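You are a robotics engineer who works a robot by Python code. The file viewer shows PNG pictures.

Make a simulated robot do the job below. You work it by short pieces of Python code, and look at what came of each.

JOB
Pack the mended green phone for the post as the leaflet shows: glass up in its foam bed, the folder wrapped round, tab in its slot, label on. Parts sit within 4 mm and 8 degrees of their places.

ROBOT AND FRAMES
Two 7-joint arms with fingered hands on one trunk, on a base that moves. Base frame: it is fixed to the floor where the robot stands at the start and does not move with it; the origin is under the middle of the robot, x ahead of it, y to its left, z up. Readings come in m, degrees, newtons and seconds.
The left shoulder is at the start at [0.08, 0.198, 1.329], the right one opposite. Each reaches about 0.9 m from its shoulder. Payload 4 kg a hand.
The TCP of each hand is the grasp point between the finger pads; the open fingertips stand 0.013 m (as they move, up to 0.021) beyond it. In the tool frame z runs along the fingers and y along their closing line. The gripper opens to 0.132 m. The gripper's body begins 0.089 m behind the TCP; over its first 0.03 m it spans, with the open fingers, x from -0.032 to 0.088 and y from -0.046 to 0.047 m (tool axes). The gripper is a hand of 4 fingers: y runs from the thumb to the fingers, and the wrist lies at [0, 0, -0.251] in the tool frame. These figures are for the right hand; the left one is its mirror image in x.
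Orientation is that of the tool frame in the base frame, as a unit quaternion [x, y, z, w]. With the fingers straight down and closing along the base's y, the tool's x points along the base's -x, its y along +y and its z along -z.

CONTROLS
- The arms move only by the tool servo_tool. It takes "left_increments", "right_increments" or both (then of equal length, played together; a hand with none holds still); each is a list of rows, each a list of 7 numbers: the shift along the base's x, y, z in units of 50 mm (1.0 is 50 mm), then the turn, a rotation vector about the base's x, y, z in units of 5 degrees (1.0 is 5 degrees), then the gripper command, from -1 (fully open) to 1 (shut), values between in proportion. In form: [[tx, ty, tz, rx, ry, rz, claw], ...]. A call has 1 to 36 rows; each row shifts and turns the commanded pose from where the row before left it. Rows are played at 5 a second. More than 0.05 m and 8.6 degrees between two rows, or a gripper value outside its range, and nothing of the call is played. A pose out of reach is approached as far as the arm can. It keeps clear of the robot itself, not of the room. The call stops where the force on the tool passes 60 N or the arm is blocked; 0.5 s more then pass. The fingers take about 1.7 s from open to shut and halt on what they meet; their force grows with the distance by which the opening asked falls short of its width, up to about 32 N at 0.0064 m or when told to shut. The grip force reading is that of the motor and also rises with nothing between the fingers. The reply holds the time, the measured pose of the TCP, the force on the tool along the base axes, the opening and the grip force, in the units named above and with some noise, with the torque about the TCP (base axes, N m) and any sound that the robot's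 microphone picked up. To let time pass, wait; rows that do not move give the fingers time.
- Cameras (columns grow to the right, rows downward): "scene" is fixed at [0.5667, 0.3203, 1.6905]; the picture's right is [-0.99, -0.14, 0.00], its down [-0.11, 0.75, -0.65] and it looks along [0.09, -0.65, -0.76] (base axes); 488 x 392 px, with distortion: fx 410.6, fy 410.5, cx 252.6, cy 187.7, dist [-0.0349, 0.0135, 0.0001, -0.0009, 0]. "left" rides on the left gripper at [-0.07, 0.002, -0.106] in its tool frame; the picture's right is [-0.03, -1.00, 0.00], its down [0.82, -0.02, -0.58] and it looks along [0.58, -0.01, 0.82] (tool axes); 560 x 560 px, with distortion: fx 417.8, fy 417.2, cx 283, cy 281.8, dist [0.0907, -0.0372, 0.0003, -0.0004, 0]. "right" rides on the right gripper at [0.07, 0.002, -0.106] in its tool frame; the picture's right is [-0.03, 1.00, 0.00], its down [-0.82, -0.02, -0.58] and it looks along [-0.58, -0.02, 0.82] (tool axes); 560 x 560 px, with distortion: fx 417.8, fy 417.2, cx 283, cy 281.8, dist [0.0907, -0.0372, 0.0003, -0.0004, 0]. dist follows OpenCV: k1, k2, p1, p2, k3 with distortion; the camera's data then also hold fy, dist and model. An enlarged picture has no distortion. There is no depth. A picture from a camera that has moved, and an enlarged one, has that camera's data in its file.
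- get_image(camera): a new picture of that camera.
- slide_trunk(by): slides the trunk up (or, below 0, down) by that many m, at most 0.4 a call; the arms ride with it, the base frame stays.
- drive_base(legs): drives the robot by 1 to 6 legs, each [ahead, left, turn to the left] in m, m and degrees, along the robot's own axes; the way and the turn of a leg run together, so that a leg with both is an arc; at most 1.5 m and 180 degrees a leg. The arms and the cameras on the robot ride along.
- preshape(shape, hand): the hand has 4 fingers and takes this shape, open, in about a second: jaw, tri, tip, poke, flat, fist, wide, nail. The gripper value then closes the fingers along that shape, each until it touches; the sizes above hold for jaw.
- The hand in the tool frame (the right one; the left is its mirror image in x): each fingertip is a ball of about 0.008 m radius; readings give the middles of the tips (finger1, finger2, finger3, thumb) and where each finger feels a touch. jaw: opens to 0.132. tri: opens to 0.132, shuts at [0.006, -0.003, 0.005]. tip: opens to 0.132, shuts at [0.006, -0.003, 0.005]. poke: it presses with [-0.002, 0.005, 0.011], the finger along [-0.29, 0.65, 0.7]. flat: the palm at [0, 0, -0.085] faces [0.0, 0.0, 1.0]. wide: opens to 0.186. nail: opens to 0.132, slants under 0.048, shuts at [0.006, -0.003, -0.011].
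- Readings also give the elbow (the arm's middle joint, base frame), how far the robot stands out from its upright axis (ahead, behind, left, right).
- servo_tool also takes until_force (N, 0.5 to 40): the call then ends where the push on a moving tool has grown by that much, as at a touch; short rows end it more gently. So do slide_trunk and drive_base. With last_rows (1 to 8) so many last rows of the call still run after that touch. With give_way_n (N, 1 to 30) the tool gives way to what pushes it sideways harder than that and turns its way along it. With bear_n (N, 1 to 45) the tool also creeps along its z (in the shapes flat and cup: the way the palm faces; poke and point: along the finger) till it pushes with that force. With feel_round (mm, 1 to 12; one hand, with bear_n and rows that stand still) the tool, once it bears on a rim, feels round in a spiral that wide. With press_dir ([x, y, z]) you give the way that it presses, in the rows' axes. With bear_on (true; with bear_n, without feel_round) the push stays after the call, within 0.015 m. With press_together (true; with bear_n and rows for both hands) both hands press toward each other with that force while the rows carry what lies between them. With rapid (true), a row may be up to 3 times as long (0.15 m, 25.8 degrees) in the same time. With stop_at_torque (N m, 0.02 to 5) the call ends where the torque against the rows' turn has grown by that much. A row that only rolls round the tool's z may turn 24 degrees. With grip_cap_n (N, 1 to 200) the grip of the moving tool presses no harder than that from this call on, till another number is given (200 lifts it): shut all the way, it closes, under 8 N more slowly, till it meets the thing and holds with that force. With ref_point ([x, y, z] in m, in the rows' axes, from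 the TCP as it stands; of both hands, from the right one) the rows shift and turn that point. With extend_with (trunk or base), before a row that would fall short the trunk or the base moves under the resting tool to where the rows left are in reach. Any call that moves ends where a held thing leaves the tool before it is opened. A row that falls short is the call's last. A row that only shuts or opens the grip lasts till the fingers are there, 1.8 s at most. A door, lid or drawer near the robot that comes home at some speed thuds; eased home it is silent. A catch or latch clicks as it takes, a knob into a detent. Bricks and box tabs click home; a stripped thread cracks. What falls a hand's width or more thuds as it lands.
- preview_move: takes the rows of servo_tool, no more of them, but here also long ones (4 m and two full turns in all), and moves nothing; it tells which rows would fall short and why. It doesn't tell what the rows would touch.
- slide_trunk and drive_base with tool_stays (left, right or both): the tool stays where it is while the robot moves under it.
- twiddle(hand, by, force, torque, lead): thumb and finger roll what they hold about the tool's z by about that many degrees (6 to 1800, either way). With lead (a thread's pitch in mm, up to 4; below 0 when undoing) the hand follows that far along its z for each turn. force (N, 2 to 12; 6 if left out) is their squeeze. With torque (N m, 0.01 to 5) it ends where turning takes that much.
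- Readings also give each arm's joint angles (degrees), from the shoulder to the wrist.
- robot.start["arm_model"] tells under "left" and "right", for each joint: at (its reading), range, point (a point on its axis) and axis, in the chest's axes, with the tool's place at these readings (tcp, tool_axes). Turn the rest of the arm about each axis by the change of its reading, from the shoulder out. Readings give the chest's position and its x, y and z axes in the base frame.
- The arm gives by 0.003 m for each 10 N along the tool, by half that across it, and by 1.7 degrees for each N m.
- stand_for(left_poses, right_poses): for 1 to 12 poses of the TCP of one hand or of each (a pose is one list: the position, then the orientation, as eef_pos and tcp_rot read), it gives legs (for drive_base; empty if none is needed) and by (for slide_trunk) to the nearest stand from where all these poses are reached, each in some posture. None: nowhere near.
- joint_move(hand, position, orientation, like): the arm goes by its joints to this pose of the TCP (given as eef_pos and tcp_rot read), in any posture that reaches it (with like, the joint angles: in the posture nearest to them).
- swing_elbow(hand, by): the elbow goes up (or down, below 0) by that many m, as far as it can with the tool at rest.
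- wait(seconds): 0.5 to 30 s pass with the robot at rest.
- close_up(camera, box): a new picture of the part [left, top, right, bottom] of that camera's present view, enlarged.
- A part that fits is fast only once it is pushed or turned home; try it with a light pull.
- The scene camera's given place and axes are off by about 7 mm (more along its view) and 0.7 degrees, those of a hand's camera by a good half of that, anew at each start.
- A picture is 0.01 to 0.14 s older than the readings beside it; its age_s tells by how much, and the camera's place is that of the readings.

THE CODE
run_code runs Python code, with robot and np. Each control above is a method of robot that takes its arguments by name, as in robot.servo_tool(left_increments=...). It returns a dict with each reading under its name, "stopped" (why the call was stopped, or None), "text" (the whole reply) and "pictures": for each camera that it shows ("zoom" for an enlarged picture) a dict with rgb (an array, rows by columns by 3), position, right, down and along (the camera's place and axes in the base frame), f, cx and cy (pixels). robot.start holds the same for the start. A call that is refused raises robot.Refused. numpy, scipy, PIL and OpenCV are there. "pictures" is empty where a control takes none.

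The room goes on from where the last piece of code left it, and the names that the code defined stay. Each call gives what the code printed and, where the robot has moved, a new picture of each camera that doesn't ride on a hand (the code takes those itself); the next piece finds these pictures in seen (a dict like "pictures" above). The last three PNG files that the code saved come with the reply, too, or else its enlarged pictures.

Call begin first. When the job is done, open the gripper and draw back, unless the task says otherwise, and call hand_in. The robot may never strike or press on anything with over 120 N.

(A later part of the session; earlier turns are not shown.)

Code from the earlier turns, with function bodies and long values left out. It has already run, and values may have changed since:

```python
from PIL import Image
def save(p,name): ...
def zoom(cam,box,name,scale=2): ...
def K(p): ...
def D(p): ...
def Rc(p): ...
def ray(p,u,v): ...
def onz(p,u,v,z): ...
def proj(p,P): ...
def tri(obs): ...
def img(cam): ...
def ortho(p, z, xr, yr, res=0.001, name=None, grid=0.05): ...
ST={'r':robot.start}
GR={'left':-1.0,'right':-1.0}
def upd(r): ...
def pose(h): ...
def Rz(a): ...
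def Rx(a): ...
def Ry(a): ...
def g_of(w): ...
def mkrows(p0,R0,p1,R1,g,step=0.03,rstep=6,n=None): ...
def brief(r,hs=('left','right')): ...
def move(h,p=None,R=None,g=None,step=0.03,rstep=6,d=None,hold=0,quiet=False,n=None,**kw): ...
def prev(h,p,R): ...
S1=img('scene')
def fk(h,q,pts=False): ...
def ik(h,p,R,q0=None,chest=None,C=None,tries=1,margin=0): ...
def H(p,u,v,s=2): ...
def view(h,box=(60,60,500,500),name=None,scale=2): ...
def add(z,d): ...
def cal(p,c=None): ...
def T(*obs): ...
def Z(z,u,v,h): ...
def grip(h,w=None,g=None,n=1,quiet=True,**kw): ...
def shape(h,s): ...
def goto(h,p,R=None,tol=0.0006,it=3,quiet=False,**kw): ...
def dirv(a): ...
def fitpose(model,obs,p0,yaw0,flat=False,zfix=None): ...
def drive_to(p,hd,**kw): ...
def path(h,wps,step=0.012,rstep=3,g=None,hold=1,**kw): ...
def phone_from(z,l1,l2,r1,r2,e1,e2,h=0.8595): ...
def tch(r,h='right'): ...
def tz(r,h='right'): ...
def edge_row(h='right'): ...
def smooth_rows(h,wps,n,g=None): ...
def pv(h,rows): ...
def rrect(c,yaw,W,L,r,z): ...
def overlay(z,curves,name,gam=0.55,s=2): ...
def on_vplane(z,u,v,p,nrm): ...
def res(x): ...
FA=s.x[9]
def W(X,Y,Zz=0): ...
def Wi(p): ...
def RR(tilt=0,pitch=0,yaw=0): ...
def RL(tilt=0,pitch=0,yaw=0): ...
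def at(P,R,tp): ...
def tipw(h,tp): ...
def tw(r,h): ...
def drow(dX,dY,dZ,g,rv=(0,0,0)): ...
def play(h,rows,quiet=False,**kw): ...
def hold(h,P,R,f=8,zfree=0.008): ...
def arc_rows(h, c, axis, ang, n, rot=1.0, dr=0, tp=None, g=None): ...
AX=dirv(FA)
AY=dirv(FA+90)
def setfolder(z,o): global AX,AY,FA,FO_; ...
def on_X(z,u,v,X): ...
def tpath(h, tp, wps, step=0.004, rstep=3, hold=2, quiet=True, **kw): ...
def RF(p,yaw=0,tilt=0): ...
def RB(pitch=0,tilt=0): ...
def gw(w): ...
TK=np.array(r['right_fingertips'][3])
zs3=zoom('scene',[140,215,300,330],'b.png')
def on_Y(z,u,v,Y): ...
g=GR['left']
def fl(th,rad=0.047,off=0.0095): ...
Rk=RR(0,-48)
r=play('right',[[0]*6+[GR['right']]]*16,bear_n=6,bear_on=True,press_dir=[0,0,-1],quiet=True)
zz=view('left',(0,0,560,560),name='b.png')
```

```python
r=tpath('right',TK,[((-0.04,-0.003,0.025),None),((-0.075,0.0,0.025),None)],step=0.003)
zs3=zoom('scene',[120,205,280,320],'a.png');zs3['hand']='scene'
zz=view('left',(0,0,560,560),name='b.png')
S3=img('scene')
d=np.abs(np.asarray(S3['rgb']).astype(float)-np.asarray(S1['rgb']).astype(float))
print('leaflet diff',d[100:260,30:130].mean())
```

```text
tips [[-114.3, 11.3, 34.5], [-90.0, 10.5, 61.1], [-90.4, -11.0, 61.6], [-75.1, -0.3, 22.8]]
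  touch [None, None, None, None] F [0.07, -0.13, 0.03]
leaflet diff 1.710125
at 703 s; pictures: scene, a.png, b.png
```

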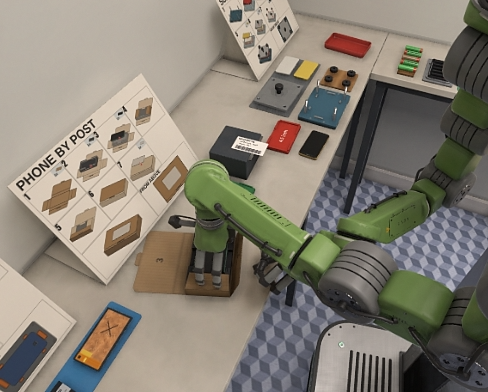

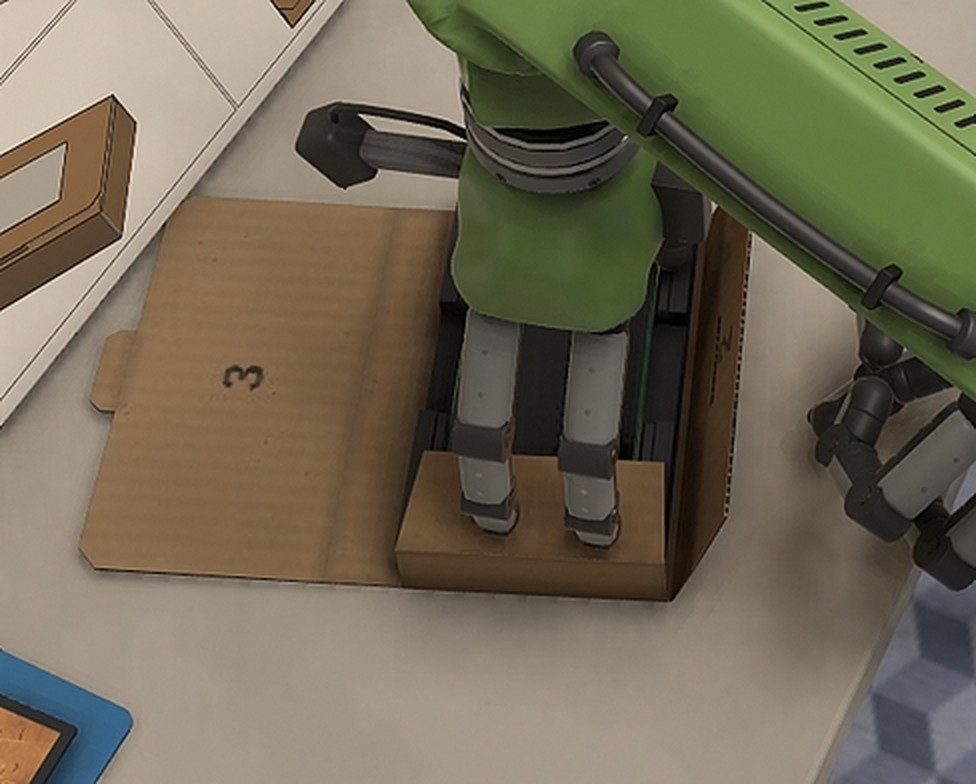

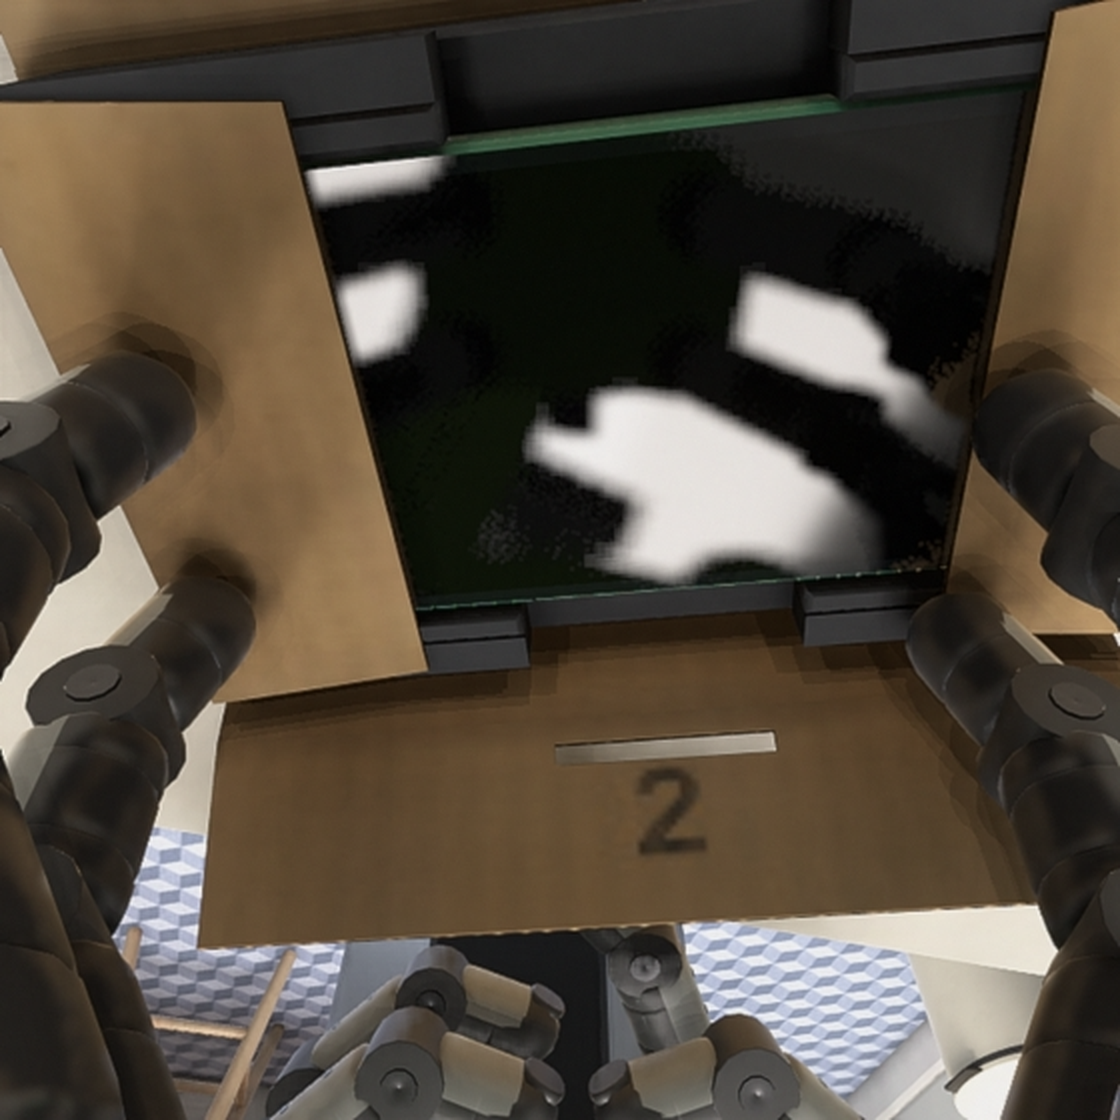

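```python
setfolder(zs3,{'lid_r2':(167,222),'lid_l1':(93,568),'lid_l2':(79,548),'tab_r0':(136,332),'tab_l0':(116,412),'base_fl':(670,600),'base_bl':(401,587)})
print('flap tips',[Wi(Z(zz,*q,0.876)).round(4) for q in ((283,102),(427,672),(1054,11))])
print('foam',[Wi(Z(zz,*q,0.8733)).round(4) for q in ((528,666),(803,645))])
print('front tip',on_Y(zz,199,947,0.0787),on_Y(zs3,725,515,0.0787))
tw(ST['r'],'left')
```

```text
pose [ 0.7344 -0.1576  0.8515] [ 4.4599  0.     -0.    ] rms px 1.21
flap tips [array([0.0438, 0.0414, 0.0245]), array([-0.0442,  0.0407,  0.0245]), array([ 0.045 , -0.0444,  0.0245])]
foam [array([-0.0467,  0.0235,  0.0218]), array([-0.0459, -0.0244,  0.0218])]
front tip [-0.0715  0.0787  0.0571] [-0.0711  0.0787  0.0568]
  tips [[10.6, 67.4, 34.6], [-25.4, 70.6, 32.8], [-39.6, -46.7, 32.8], [-3.0, -52.5, 33.0]]
  touch [None, [-26.8, 75.0, 24.4], [-41.0, -51.5, 24.1], None] F [0.72, 0.73, 12.35]
at 703 s; pictures: none, as the robot has not moved
```

```python
g=GR['left'];p0,R0=pose('left');tg=W(0.020,-0.001,0);tg[2]=p0[2]
rows=[[0]*6+[g]]*6+mkrows(p0,R0,tg,RB(),g,n=24)+[[0]*6+[g]]*2
r=play('left',rows,bear_n=2.2,quiet=True);tw(r,'left')
r=play('left',[[0]*6+[g]]*12,bear_n=14,bear_on=True,quiet=True);tw(r,'left')
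zz=view('left',(0,0,560,560),name='a.png')
zs3=zoom('scene',[120,205,280,320],'b.png');zs3['hand']='scene'
```

```text
tips [[36.9, 61.5, 32.8], [1.3, 61.8, 31.5], [0.8, -57.8, 32.0], [37.8, -59.2, 32.0]]
  touch [None, [1.0, 66.5, 24.2], [2.2, -62.4, 23.8], None] F [-0.89, -0.01, 1.86]
  tips [[37.9, 59.2, 32.7], [2.3, 59.6, 31.3], [1.5, -60.0, 31.5], [38.5, -61.5, 31.6]]
  touch [[38.1, 62.6, 23.4], [1.6, 63.0, 24.3], [0.4, -64.5, 23.8], None] F [-2.2, 0.3, 13.05]
at 713 s; pictures: scene, a.png, b.png
```

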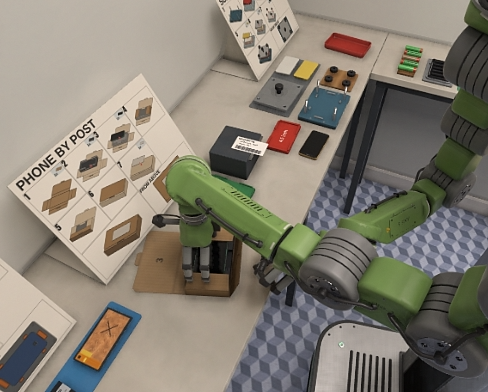

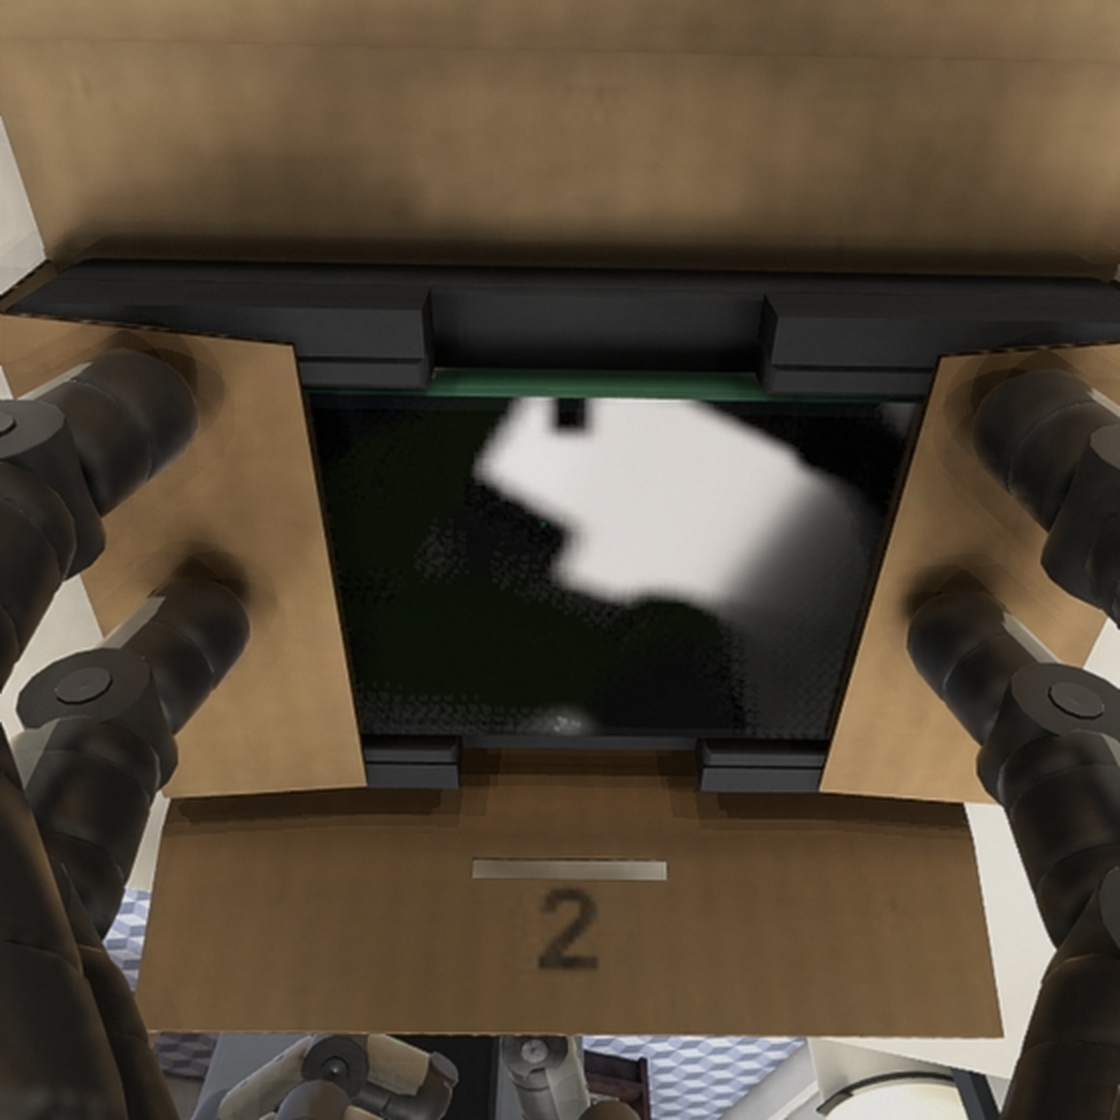

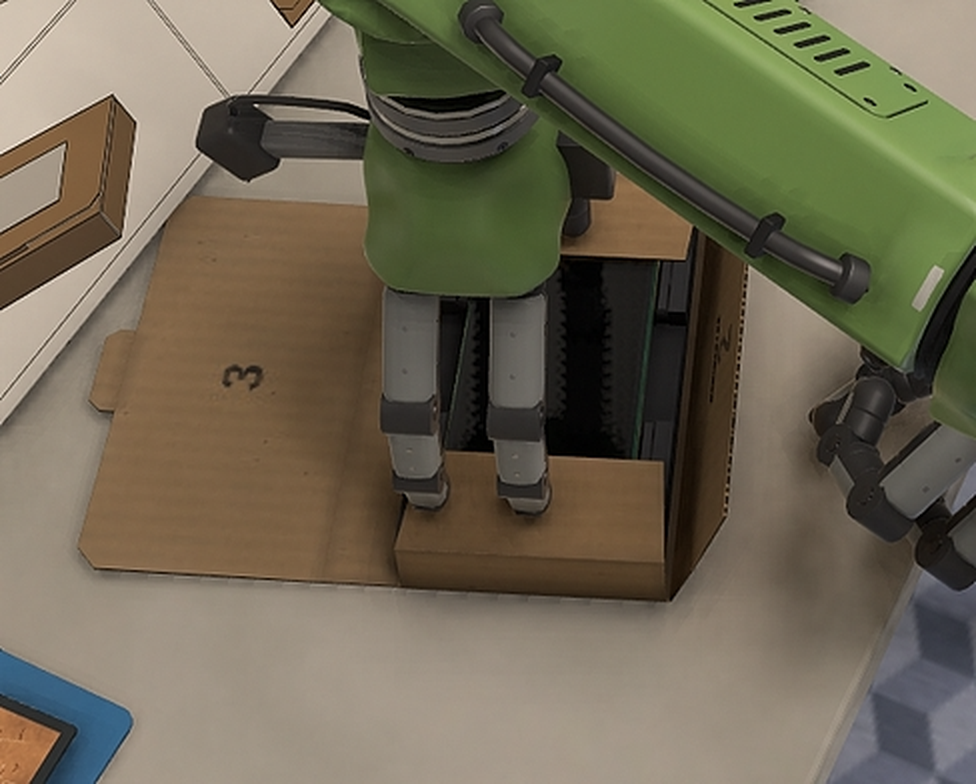

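```python
Rk=RR(0,-45);Yk=-0.038
r=tpath('right',TK,[((-0.095,-0.02,0.04),Rk),((-0.082,Yk,0.046),None)],step=0.005)
def ov(b,rad=0.020,off=0.010):
    t=np.radians(b);return (-0.0484+rad*np.sin(t)-off*np.cos(t),Yk,0.027+rad*np.cos(t)+off*np.sin(t))
r=tpath('right',TK,[(ov(0),None),(ov(15),None),(ov(30),None)],step=0.003,until_force=5)
if not r['stopped']:
    save(img('left'),'a.png')
    r=tpath('right',TK,[(ov(45),None),(ov(60),None),(ov(75),None),(ov(85),None)],step=0.002,until_force=5)
zz=view('left',(0,0,560,560),name='b.png')
```

```text
tips [[-122.0, -26.6, 61.4], [-96.3, -27.1, 86.6], [-96.5, -48.6, 87.2], [-83.5, -38.1, 47.5]]
  touch [None, None, None, None] F [0.32, -0.11, 0.23]
t=719.5 stop=stopped in row 13 (right hand): the force on the tool changed by as much as was asked; the commanded pose now lies on the row's line, as far along as the tool got
 right p=[ 0.6858 -0.1998  0.9032] q=[-0.036  0.924  0.013  0.38 ] F=[-0.9, -0.7, 0.2] M=[0.02, 0.04, 0.0] w=0.0001 gf=0.0
  # left_still pressing with: 14 | left_touch: [[-0.018, 0.0639, 0.0127], [0.0193, 0.0633, 0.013], [0.0188, -0.0637, 0.0135], -] | right_touch: [-, -, -, [-0.0041, 0.0006, 0.0139]] | right joints allow a turn about the tool's z of: [90.0, -260.0] | stopped in row 13 (right hand): the force on the tool changed by as much as was asked; the commanded pose now lies on the row's line, as far along as the tool got
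  tips [[-87.3, -26.9, 62.3], [-61.5, -27.4, 87.5], [-61.8, -48.9, 88.1], [-48.2, -37.0, 48.4]]
  touch [None, None, None, [-39.0, -37.7, 44.7]] F [-0.9, -0.7, 0.2]
at 720 s; pictures: scene, b.png
```

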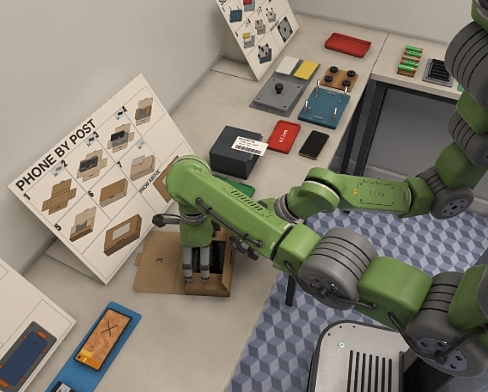

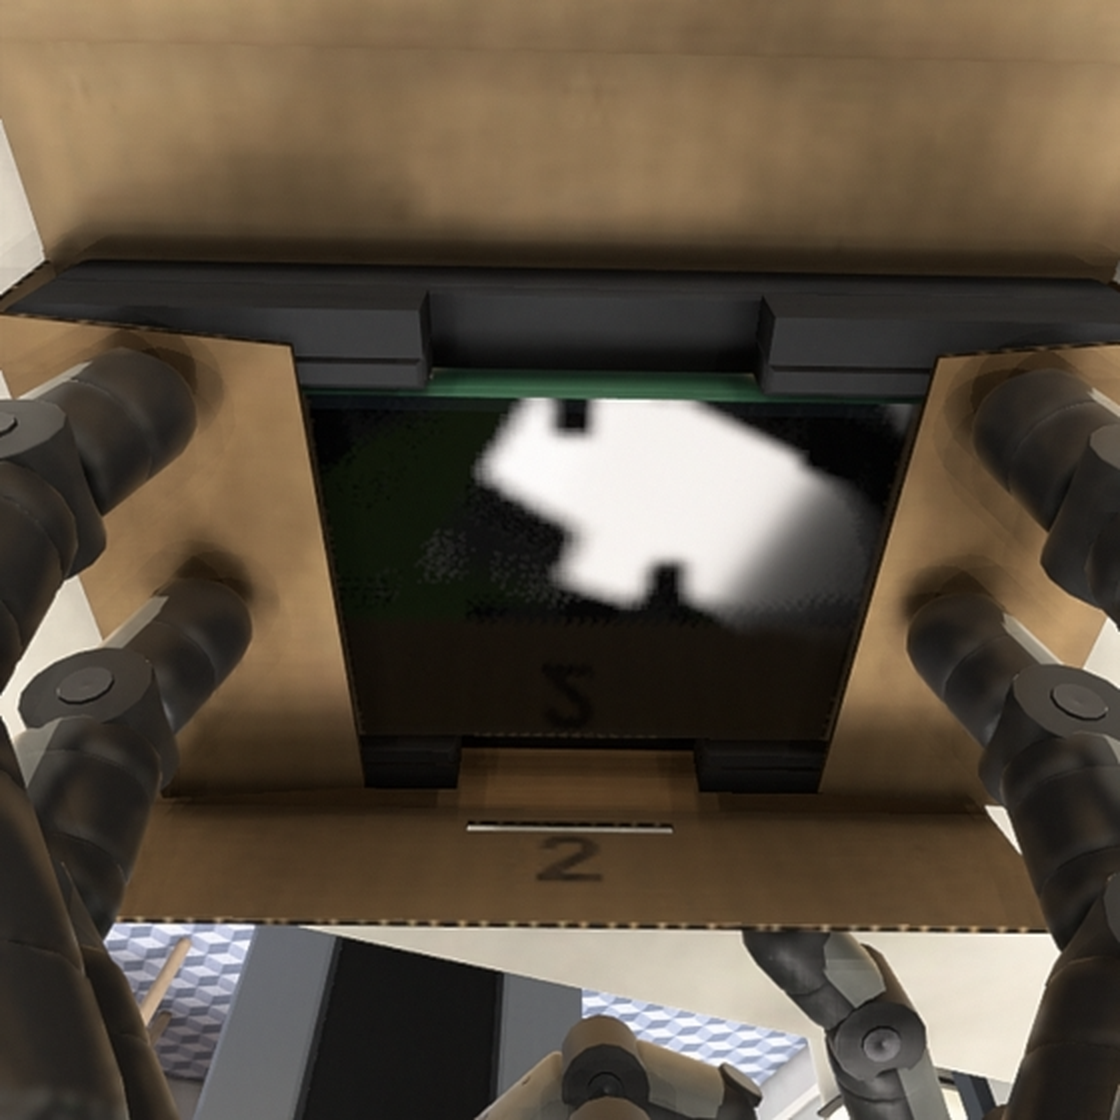

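```python
for bs in ((35,45),(55,65),(75,85)):
    r=tpath('right',TK,[(ov(b,0.021),None) for b in bs],step=0.001,until_force=8)
    if r['stopped']: break
zz=view('left',(0,0,560,560),name='b.png')
```

```text
tips [[-81.3, -26.3, 65.3], [-55.6, -26.9, 90.5], [-55.8, -48.4, 91.1], [-42.7, -39.0, 51.4]]
  touch [None, None, None, [-36.0, -38.2, 43.1]] F [-3.01, -0.46, 0.97]
  tips [[-74.0, -25.9, 57.5], [-48.3, -26.5, 82.7], [-48.6, -48.0, 83.3], [-34.5, -35.9, 43.7]]
  touch [None, None, None, [-28.1, -35.2, 35.3]] F [-2.32, 0.56, 2.14]
  tips [[-66.0, -24.6, 53.6], [-40.3, -25.2, 78.8], [-40.5, -46.7, 79.4], [-26.9, -36.0, 39.0]]
  touch [None, None, None, [-20.0, -36.6, 31.1]] F [-0.36, 0.13, 1.77]
at 728 s; pictures: scene, b.png
```

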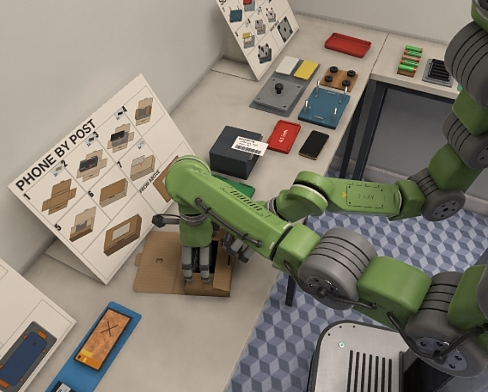

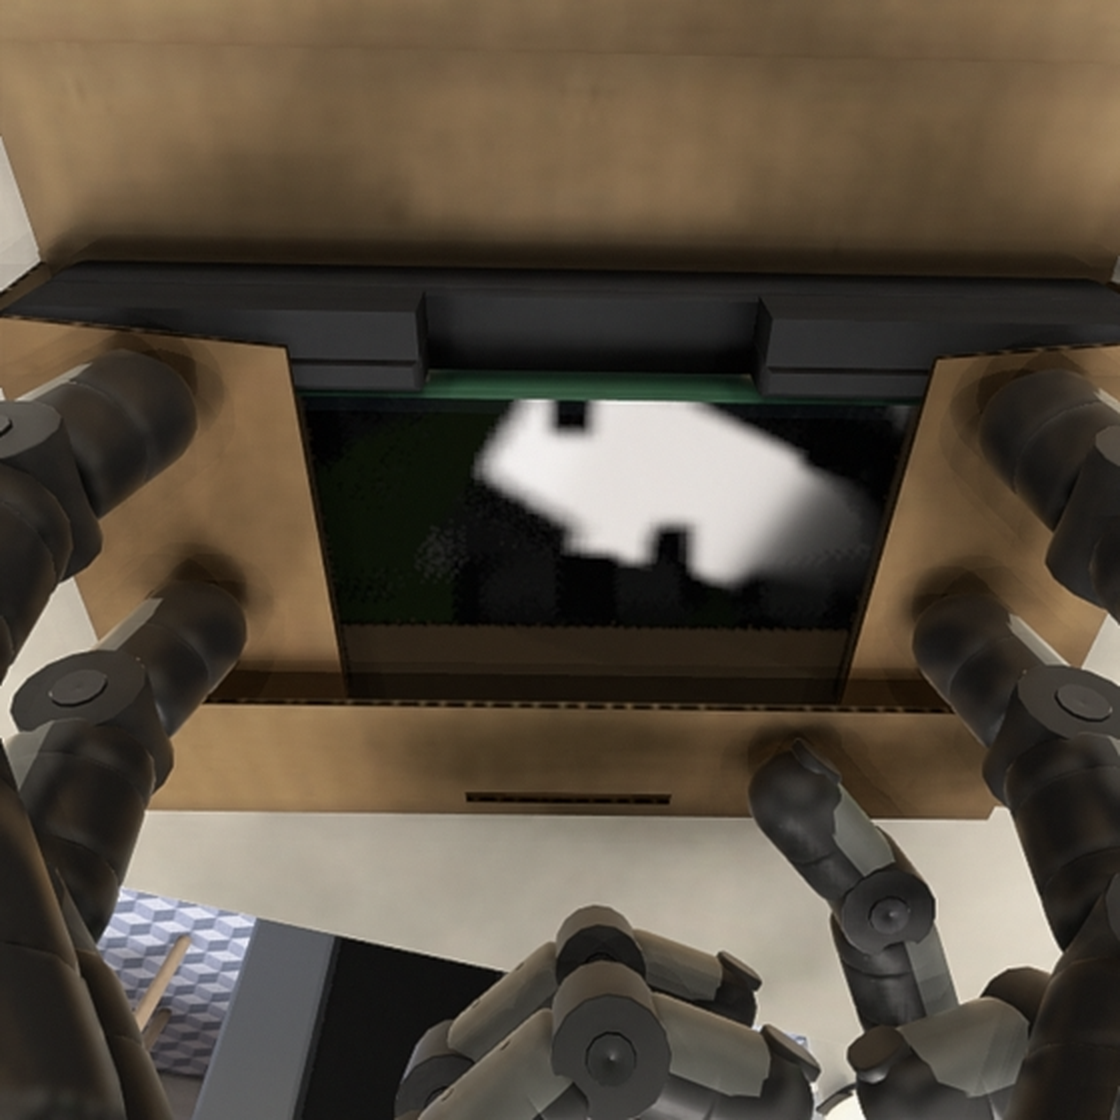

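```python
r=play('right',[[0]*6+[GR['right']]]*25,bear_n=7,bear_on=True,press_dir=[0,0,-1],quiet=True);tw(r,'right')
move('left',d=[0,0,0.03],step=0.006,quiet=True)
r=goto('left',W(0.04,0.0,0.11),RB(),quiet=True)
zz=view('left',(0,0,560,560),name='a.png')
p=tipw('right',TK)
r=tpath('right',TK,[((p[0]-0.004,p[1],p[2]+0.012),None),((p[0]-0.02,p[1],p[2]+0.028),None),((-0.10,-0.08,0.08),None)],step=0.004)
zR=view('left',(20,20,540,540),name='b.png')
zs3=zoom('scene',[120,205,280,320],'c.png');zs3['hand']='scene'
```

```text
tips [[-65.3, -25.8, 47.4], [-39.8, -26.2, 72.8], [-40.0, -47.7, 73.4], [-25.9, -37.1, 33.7]]
  touch [None, None, None, [-19.8, -37.1, 26.2]] F [-0.14, -1.11, 5.72]
  tips [[-139.9, -69.1, 91.9], [-114.2, -69.6, 117.1], [-114.4, -91.1, 117.6], [-101.1, -80.4, 77.3]]
  touch [None, None, None, None] F [0.04, 0.08, 0.38]
at 745 s; pictures: scene, a.png, b.png, c.png
```

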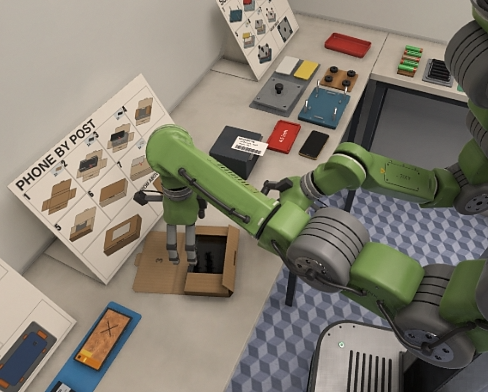

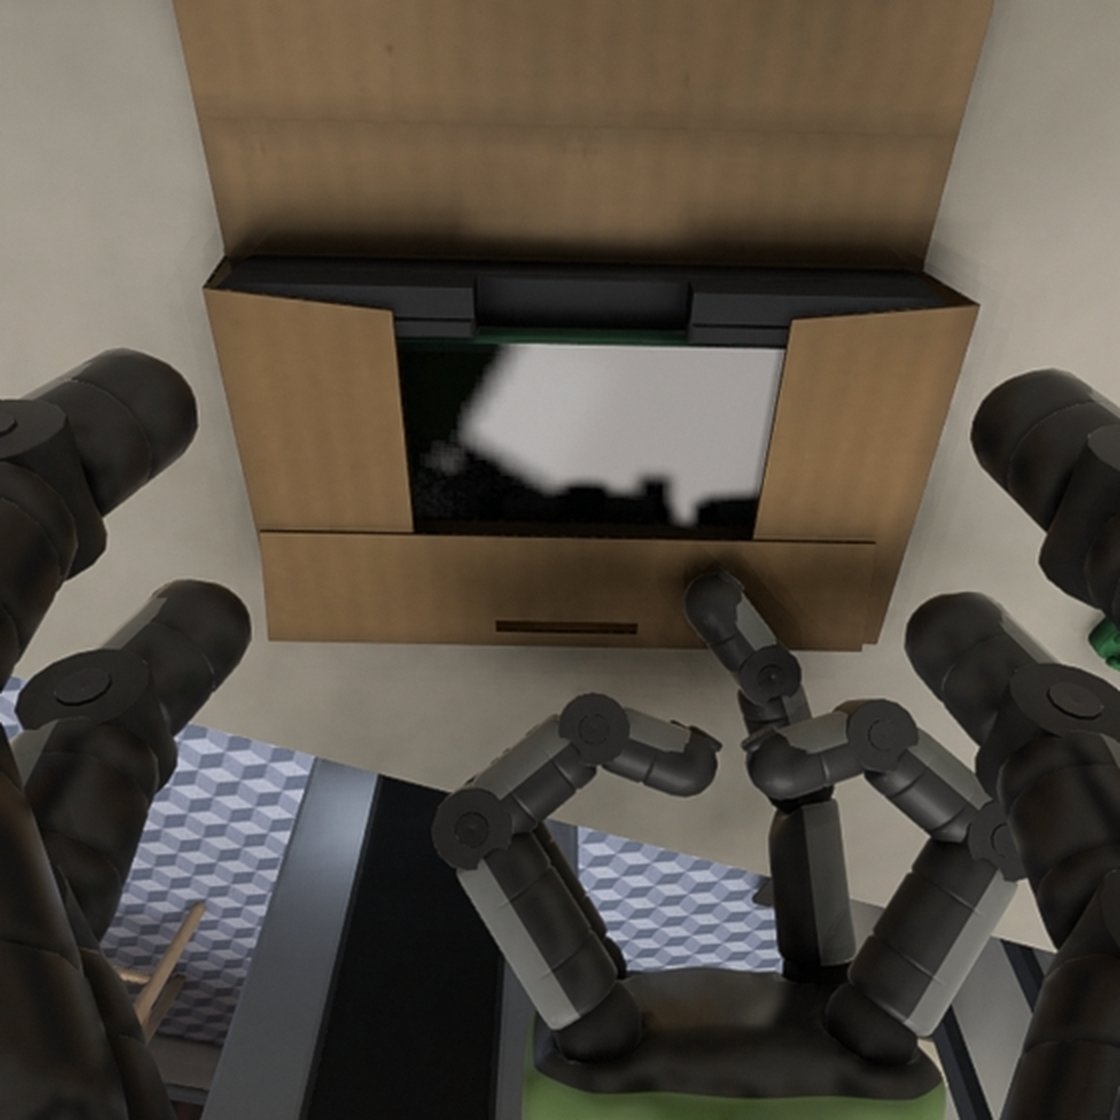

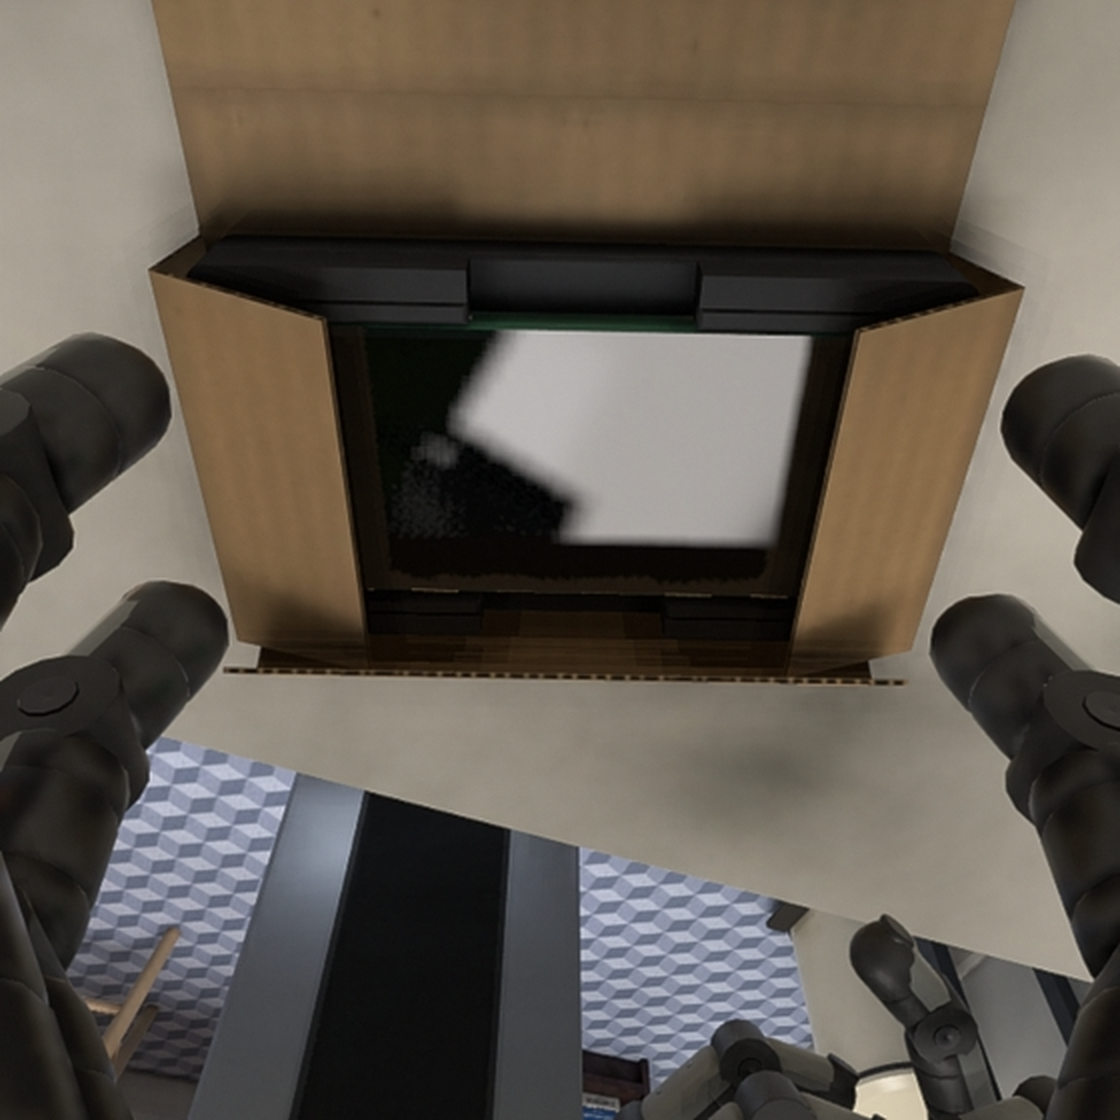

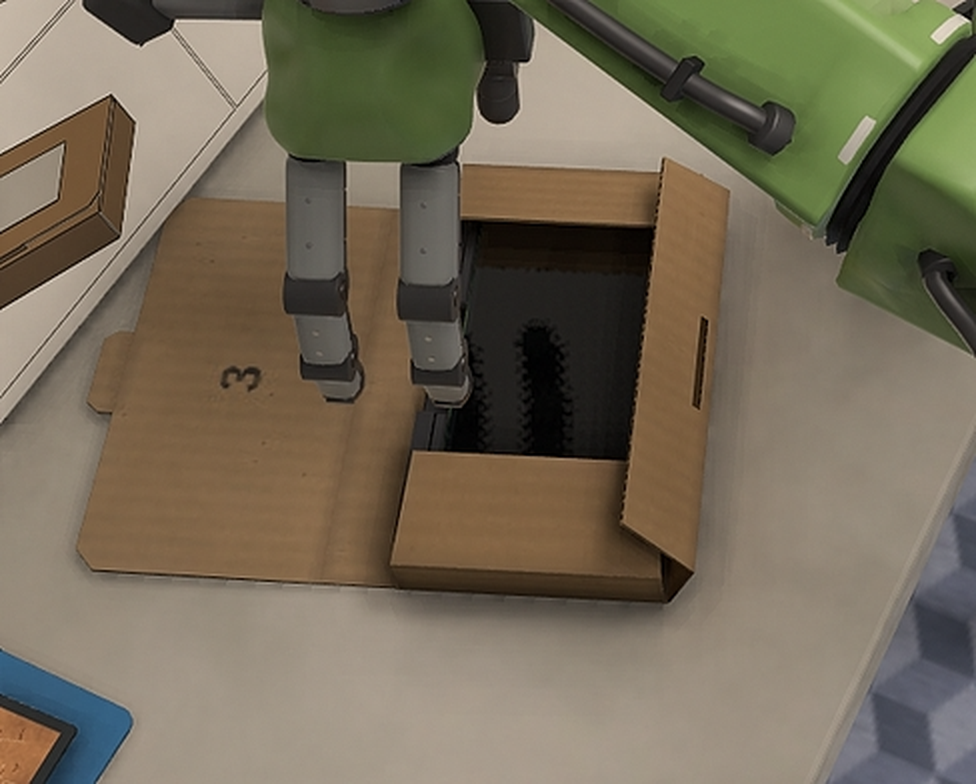

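```python
setfolder(zs3,{'lid_r2':(166,223),'lid_l1':(90,570),'lid_l2':(77,550),'tab_r0':(135,334),'tab_l0':(114,414),'base_fl':(668,602)})
print(Wi(Z(zR,199,235,0.8515)),Wi(Z(zR,950,251,0.8515)))
move('right',W(-0.14,-0.22,0.12),RR(0,-15),quiet=True)
r=upd(robot.drive_base(legs=[[0.04,0,0]],tool_stays='left'));brief(r)
shape('left','wide');r=grip('left',g=gw(0.133),n=5);print(r['left_grip_width'],r['left_fingertips'])
r=move('left',W(0.107,0,0.09),RB(),quiet=True)
r=goto('left',W(0.107,0,0.022),RB(),step=0.012);tw(r,'left');print(r['left_joint angles'])
zz=view('left',(0,0,560,560),name='a.png')
zs3=zoom('scene',[120,175,280,320],'b.png')
```

```text
pose [ 0.7348 -0.1568  0.8515] [ 4.4318  0.     -0.    ] rms px 1.19
[0.0475 0.0837 0.    ] [ 0.0499 -0.083   0.    ]
t=749.4 stop=None
 left p=[ 0.7752 -0.1553  0.9605] q=[-0.039  0.999 -0.001 -0.002] F=[-0.5, 0.3, -0.6] M=[-0.01, -0.01, 0.03] w=0.1032 gf=0.0
 right p=[ 0.6526 -0.3875  0.9713] q=[-0.041  0.991  0.006  0.129] F=[1.1, -0.3, -0.3] M=[-0.02, -0.02, -0.03] w=0.0001 gf=0.2
0.1314 [[-0.018, 0.0751, 0.0054], [0.0183, 0.074, 0.0052], [0.0186, -0.0743, 0.0054], [-0.0188, -0.0751, 0.0051]]
t=756.7 stop=None
 left p=[ 0.8418 -0.1496  0.8733] q=[-0.038  0.999  0.002  0.001] F=[0.6, 0.2, 0.0] M=[-0.02, 0.01, 0.02] w=0.1314 gf=0.1
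  # left joints allow a turn about the tool's z of: [80.0, -270.0]
  tips [[125.3, 74.0, 16.7], [89.0, 73.0, 16.9], [88.5, -75.3, 16.1], [125.9, -76.2, 16.4]]
  touch [None, None, None, None] F [0.6, 0.2, 0.0]
[-19.9, 26.7, 38.8, 25.3, 143.9, 110.5, -96.0]
at 757 s; pictures: scene, a.png, b.png
```

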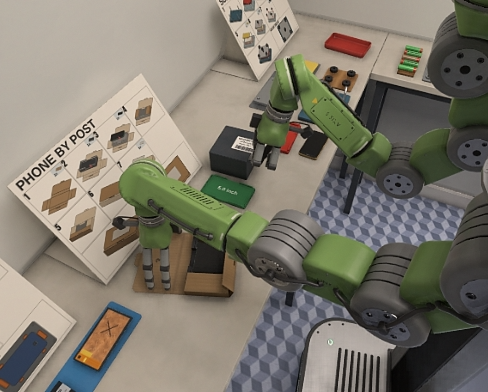

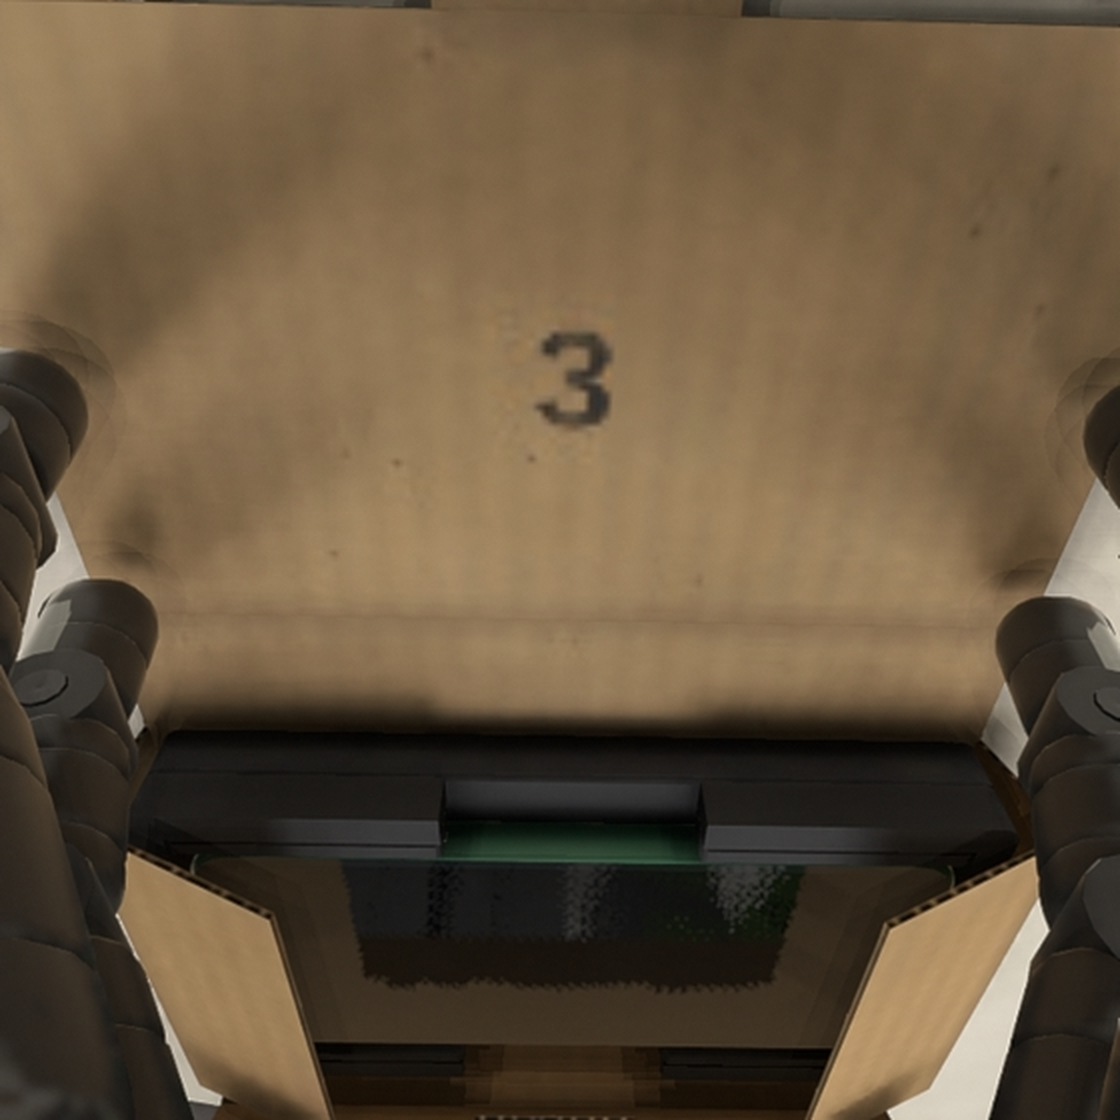

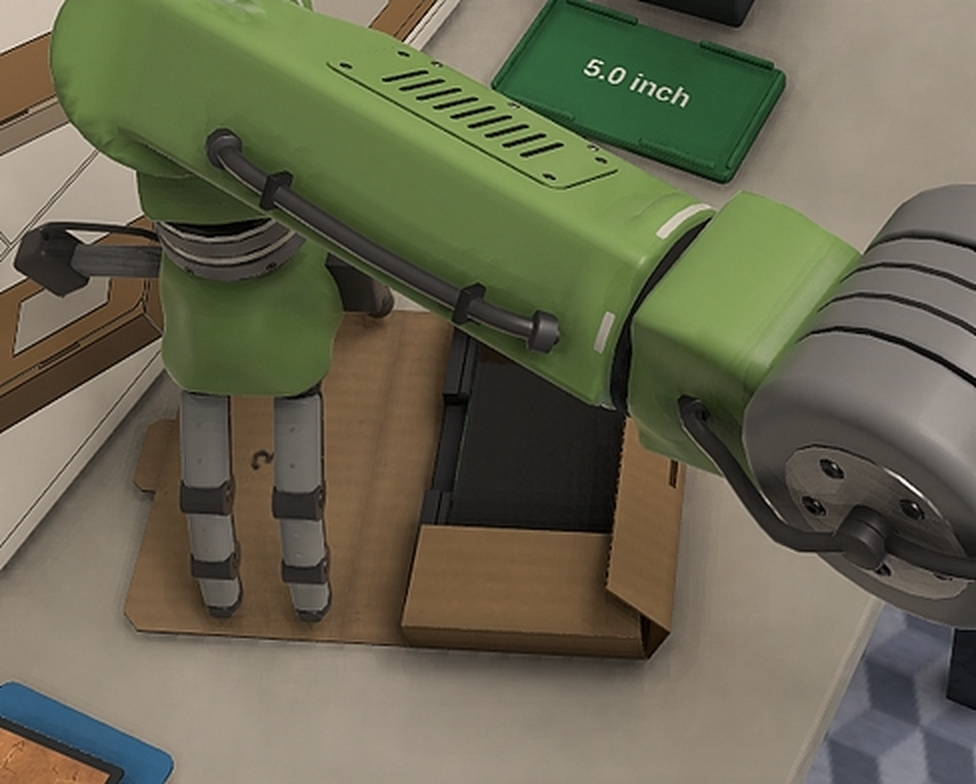

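```python
g=GR['left']
r=move('left',d=[0,0,-0.014],step=0.002,until_force=2,quiet=True)
r=play('left',[[0]*6+[g]]*10,bear_n=10,quiet=True);tw(r,'left')
z0=view('left',(0,0,560,560))
r=play('left',[[0]*6+[g]]*2+[drow(-0.002,0.0003,0,g)]*10+[[0]*6+[g]]*3,bear_n=10,quiet=True);tw(r,'left')
zz=view('left',(0,0,560,560))
Image.fromarray(np.hstack([z0['rgb'],zz['rgb']]).astype('uint8')).save('a.png')
```

```text
t=759.1 stop=stopped in row 7 (left hand): the force on the tool changed by as much as was asked; the commanded pose now lies on the row's line, as far along as the tool got
 left p=[ 0.8416 -0.1513  0.8631] q=[-0.038  0.999  0.001  0.001] F=[-0.3, 0.9, 1.2] M=[-0.03, -0.01, -0.02] w=0.1313 gf=0.0
  # left_touch: [-, -, [0.0179, -0.0744, 0.0129], [-0.0182, -0.0731, 0.0112]] | left joints allow a turn about the tool's z of: [80.0, -270.0] | stopped in row 7 (left hand): the force on the tool changed by as much as was asked; the commanded pose now lies on the row's line, as far along as the tool got
  tips [[125.8, 72.3, 5.1], [89.9, 72.2, 5.7], [89.5, -77.8, 4.6], [125.5, -77.9, 6.0]]
  touch [[125.9, 72.2, -0.8], [90.1, 73.0, -0.2], [89.3, -77.5, -1.1], [125.8, -77.4, -1.9]] F [-1.76, 0.8, 8.75]
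  tips [[108.3, 73.6, 5.3], [73.6, 73.8, 5.2], [72.6, -75.4, 4.8], [108.5, -75.0, 5.2]]
  touch [[109.5, 72.8, 0.4], [72.1, 75.4, -1.3], [72.0, -76.0, -2.0], [108.3, -73.9, -0.6]] F [4.17, -0.13, 10.04]
at 766 s; pictures: scene, a.png
```

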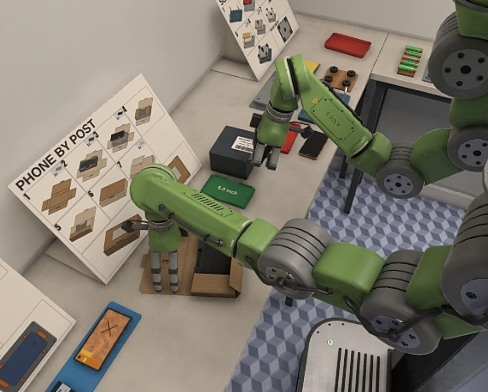

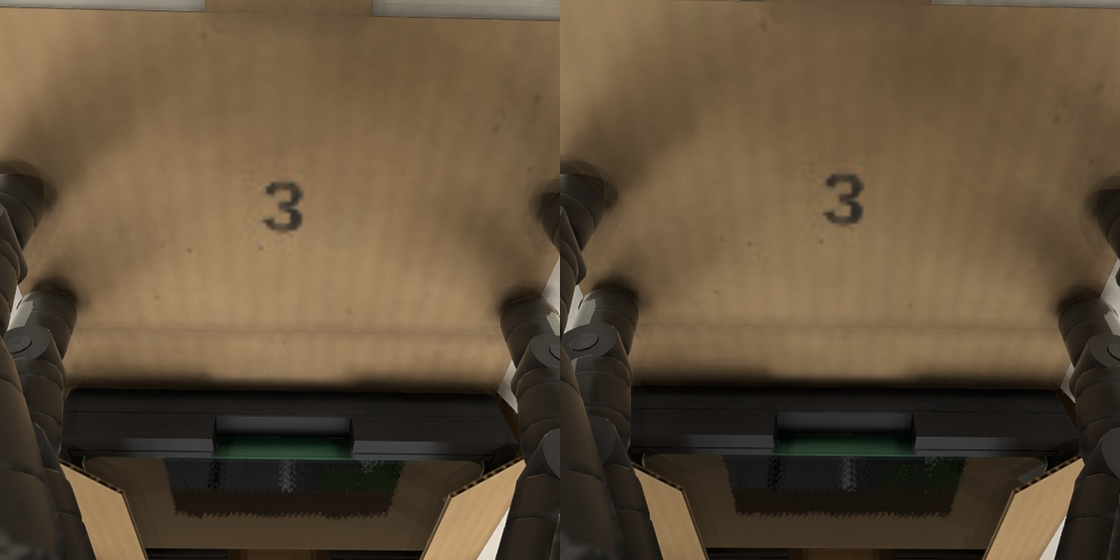

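```python
FO_=W(-0.0158,0.0015,0)
def drag(h,c1,a1,n,f=10):
    global FO_,FA,AX,AY
    p0,R0=pose(h);rel=Wi(p0);Rrel=Rz(-FA)*R0;g=GR[h];rows=[];pp,Rp=p0,R0
    c1=np.array([c1[0],c1[1],0.8515])
    for i in range(1,n+1):
        c=FO_+(c1-FO_)*i/n;a=FA+(a1-FA)*i/n
        p1=c+Rz(a).apply(rel);R1=Rz(a)*Rrel;rows+=mkrows(pp,Rp,p1,R1,g,n=1);pp,Rp=p1,R1
    p=pv(h,rows)
    if 'every row' not in p['text']: return None
    r=play(h,[[0]*6+[g]]*2+rows+[[0]*6+[g]]*2,bear_n=f,quiet=True)
    if not r['stopped'] and 'out of reach' not in r['text']: FO_=c1;FA=a1;AX=dirv(FA);AY=dirv(FA+90)
    tw(r,h);return r
drag('left',(0.692,-0.153),8,12)
z0=view('left',(0,0,560,560))
drag('left',(0.687,-0.151),48,26)
zz=view('left',(0,0,560,560))
Image.fromarray(np.hstack([z0['rgb'],zz['rgb']]).astype('uint8')).save('a.png')
```

```text
PREVIEW every row is in reach
left fingertips at the last pose, as now bent (base frame): [[0.801, -0.064, 0.852], [0.766, -0.068, 0.851], [0.787, -0.215, 0.851], [0.823, -0.21, 0.851]]
  tips [[124.7, 72.2, 7.1], [88.6, 72.3, 7.1], [89.1, -76.9, 6.0], [126.0, -76.5, 7.5]]
  touch [[124.9, 72.9, 1.5], [87.4, 72.3, -0.6], [88.0, -78.1, -0.1], [126.1, -77.2, -0.0]] F [4.21, -1.3, 10.18]
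PREVIEW every row is in reach
left fingertips at the last pose, as now bent (base frame): [[0.713, -0.009, 0.852], [0.689, -0.036, 0.852], [0.8, -0.135, 0.852], [0.824, -0.107, 0.852]]
  tips [[124.2, 72.5, 5.7], [88.1, 72.8, 6.0], [88.4, -77.5, 5.7], [123.8, -76.3, 6.1]]
  touch [[123.8, 73.0, -0.5], [87.9, 72.6, 0.0], [87.3, -76.3, -0.9], [124.0, -76.9, -1.2]] F [2.45, -2.08, 10.28]
at 776 s; pictures: scene, a.png
```

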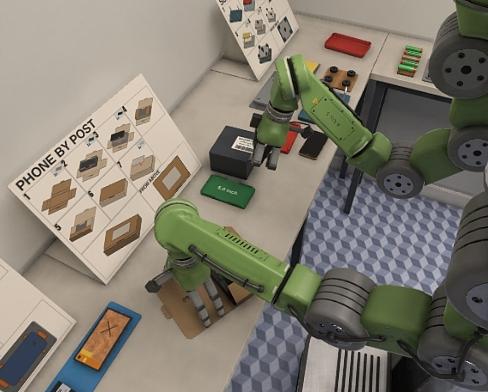

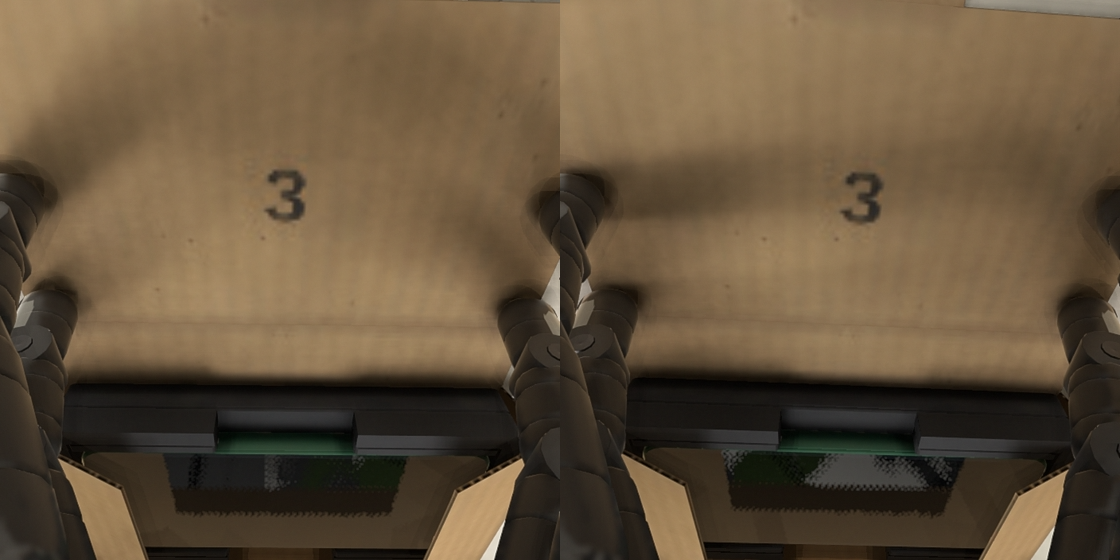

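```python
g=GR['left']
r=play('left',[drow(0,0,0.004,g)]*3+[drow(0.001,-0.004,0,g)]*2+[[0]*6+[g]],quiet=True)
r=move('left',d=[0,0,-0.012],step=0.002,until_force=2,quiet=True)
r=play('left',[[0]*6+[g]]*10,bear_n=10,quiet=True)
FO_=W(0.002,-0.004,0)
drag('left',(0.690,-0.151),90,28)
move('left',d=[0,0,0.03],step=0.006,quiet=True)
r=goto('left',W(0.075,0.0,0.13),RB(),quiet=True)
zR=view('left',(0,0,560,560),name='a.png')
```

```text
t=779.2 stop=stopped in row 6 (left hand): the force on the tool changed by as much as was asked; the commanded pose now lies on the row's line, as far along as the tool got
 left p=[ 0.7623 -0.0755  0.8639] q=[-0.408  0.913  0.001  0.002] F=[-0.6, -0.1, 0.8] M=[-0.02, -0.03, -0.03] w=0.1325 gf=0.1
  # left_touch: [-, -, [0.0176, -0.0746, 0.0129], -] | left joints allow a turn about the tool's z of: [110.0, -240.0] | stopped in row 6 (left hand): the force on the tool changed by as much as was asked; the commanded pose now lies on the row's line, as far along as the tool got
PREVIEW every row is in reach
left fingertips at the last pose, as now bent (base frame): [[0.618, -0.028, 0.853], [0.618, -0.064, 0.853], [0.768, -0.063, 0.852], [0.768, -0.027, 0.853]]
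  tips [[121.4, 68.8, 6.0], [86.1, 70.9, 6.5], [83.9, -78.0, 6.7], [120.4, -79.6, 7.1]]
  touch [[122.5, 69.0, -1.0], [85.8, 70.1, -0.2], [84.5, -78.1, 0.4], [120.1, -80.5, 0.4]] F [2.89, -0.2, 9.96]
at 794 s; pictures: scene, a.png
```

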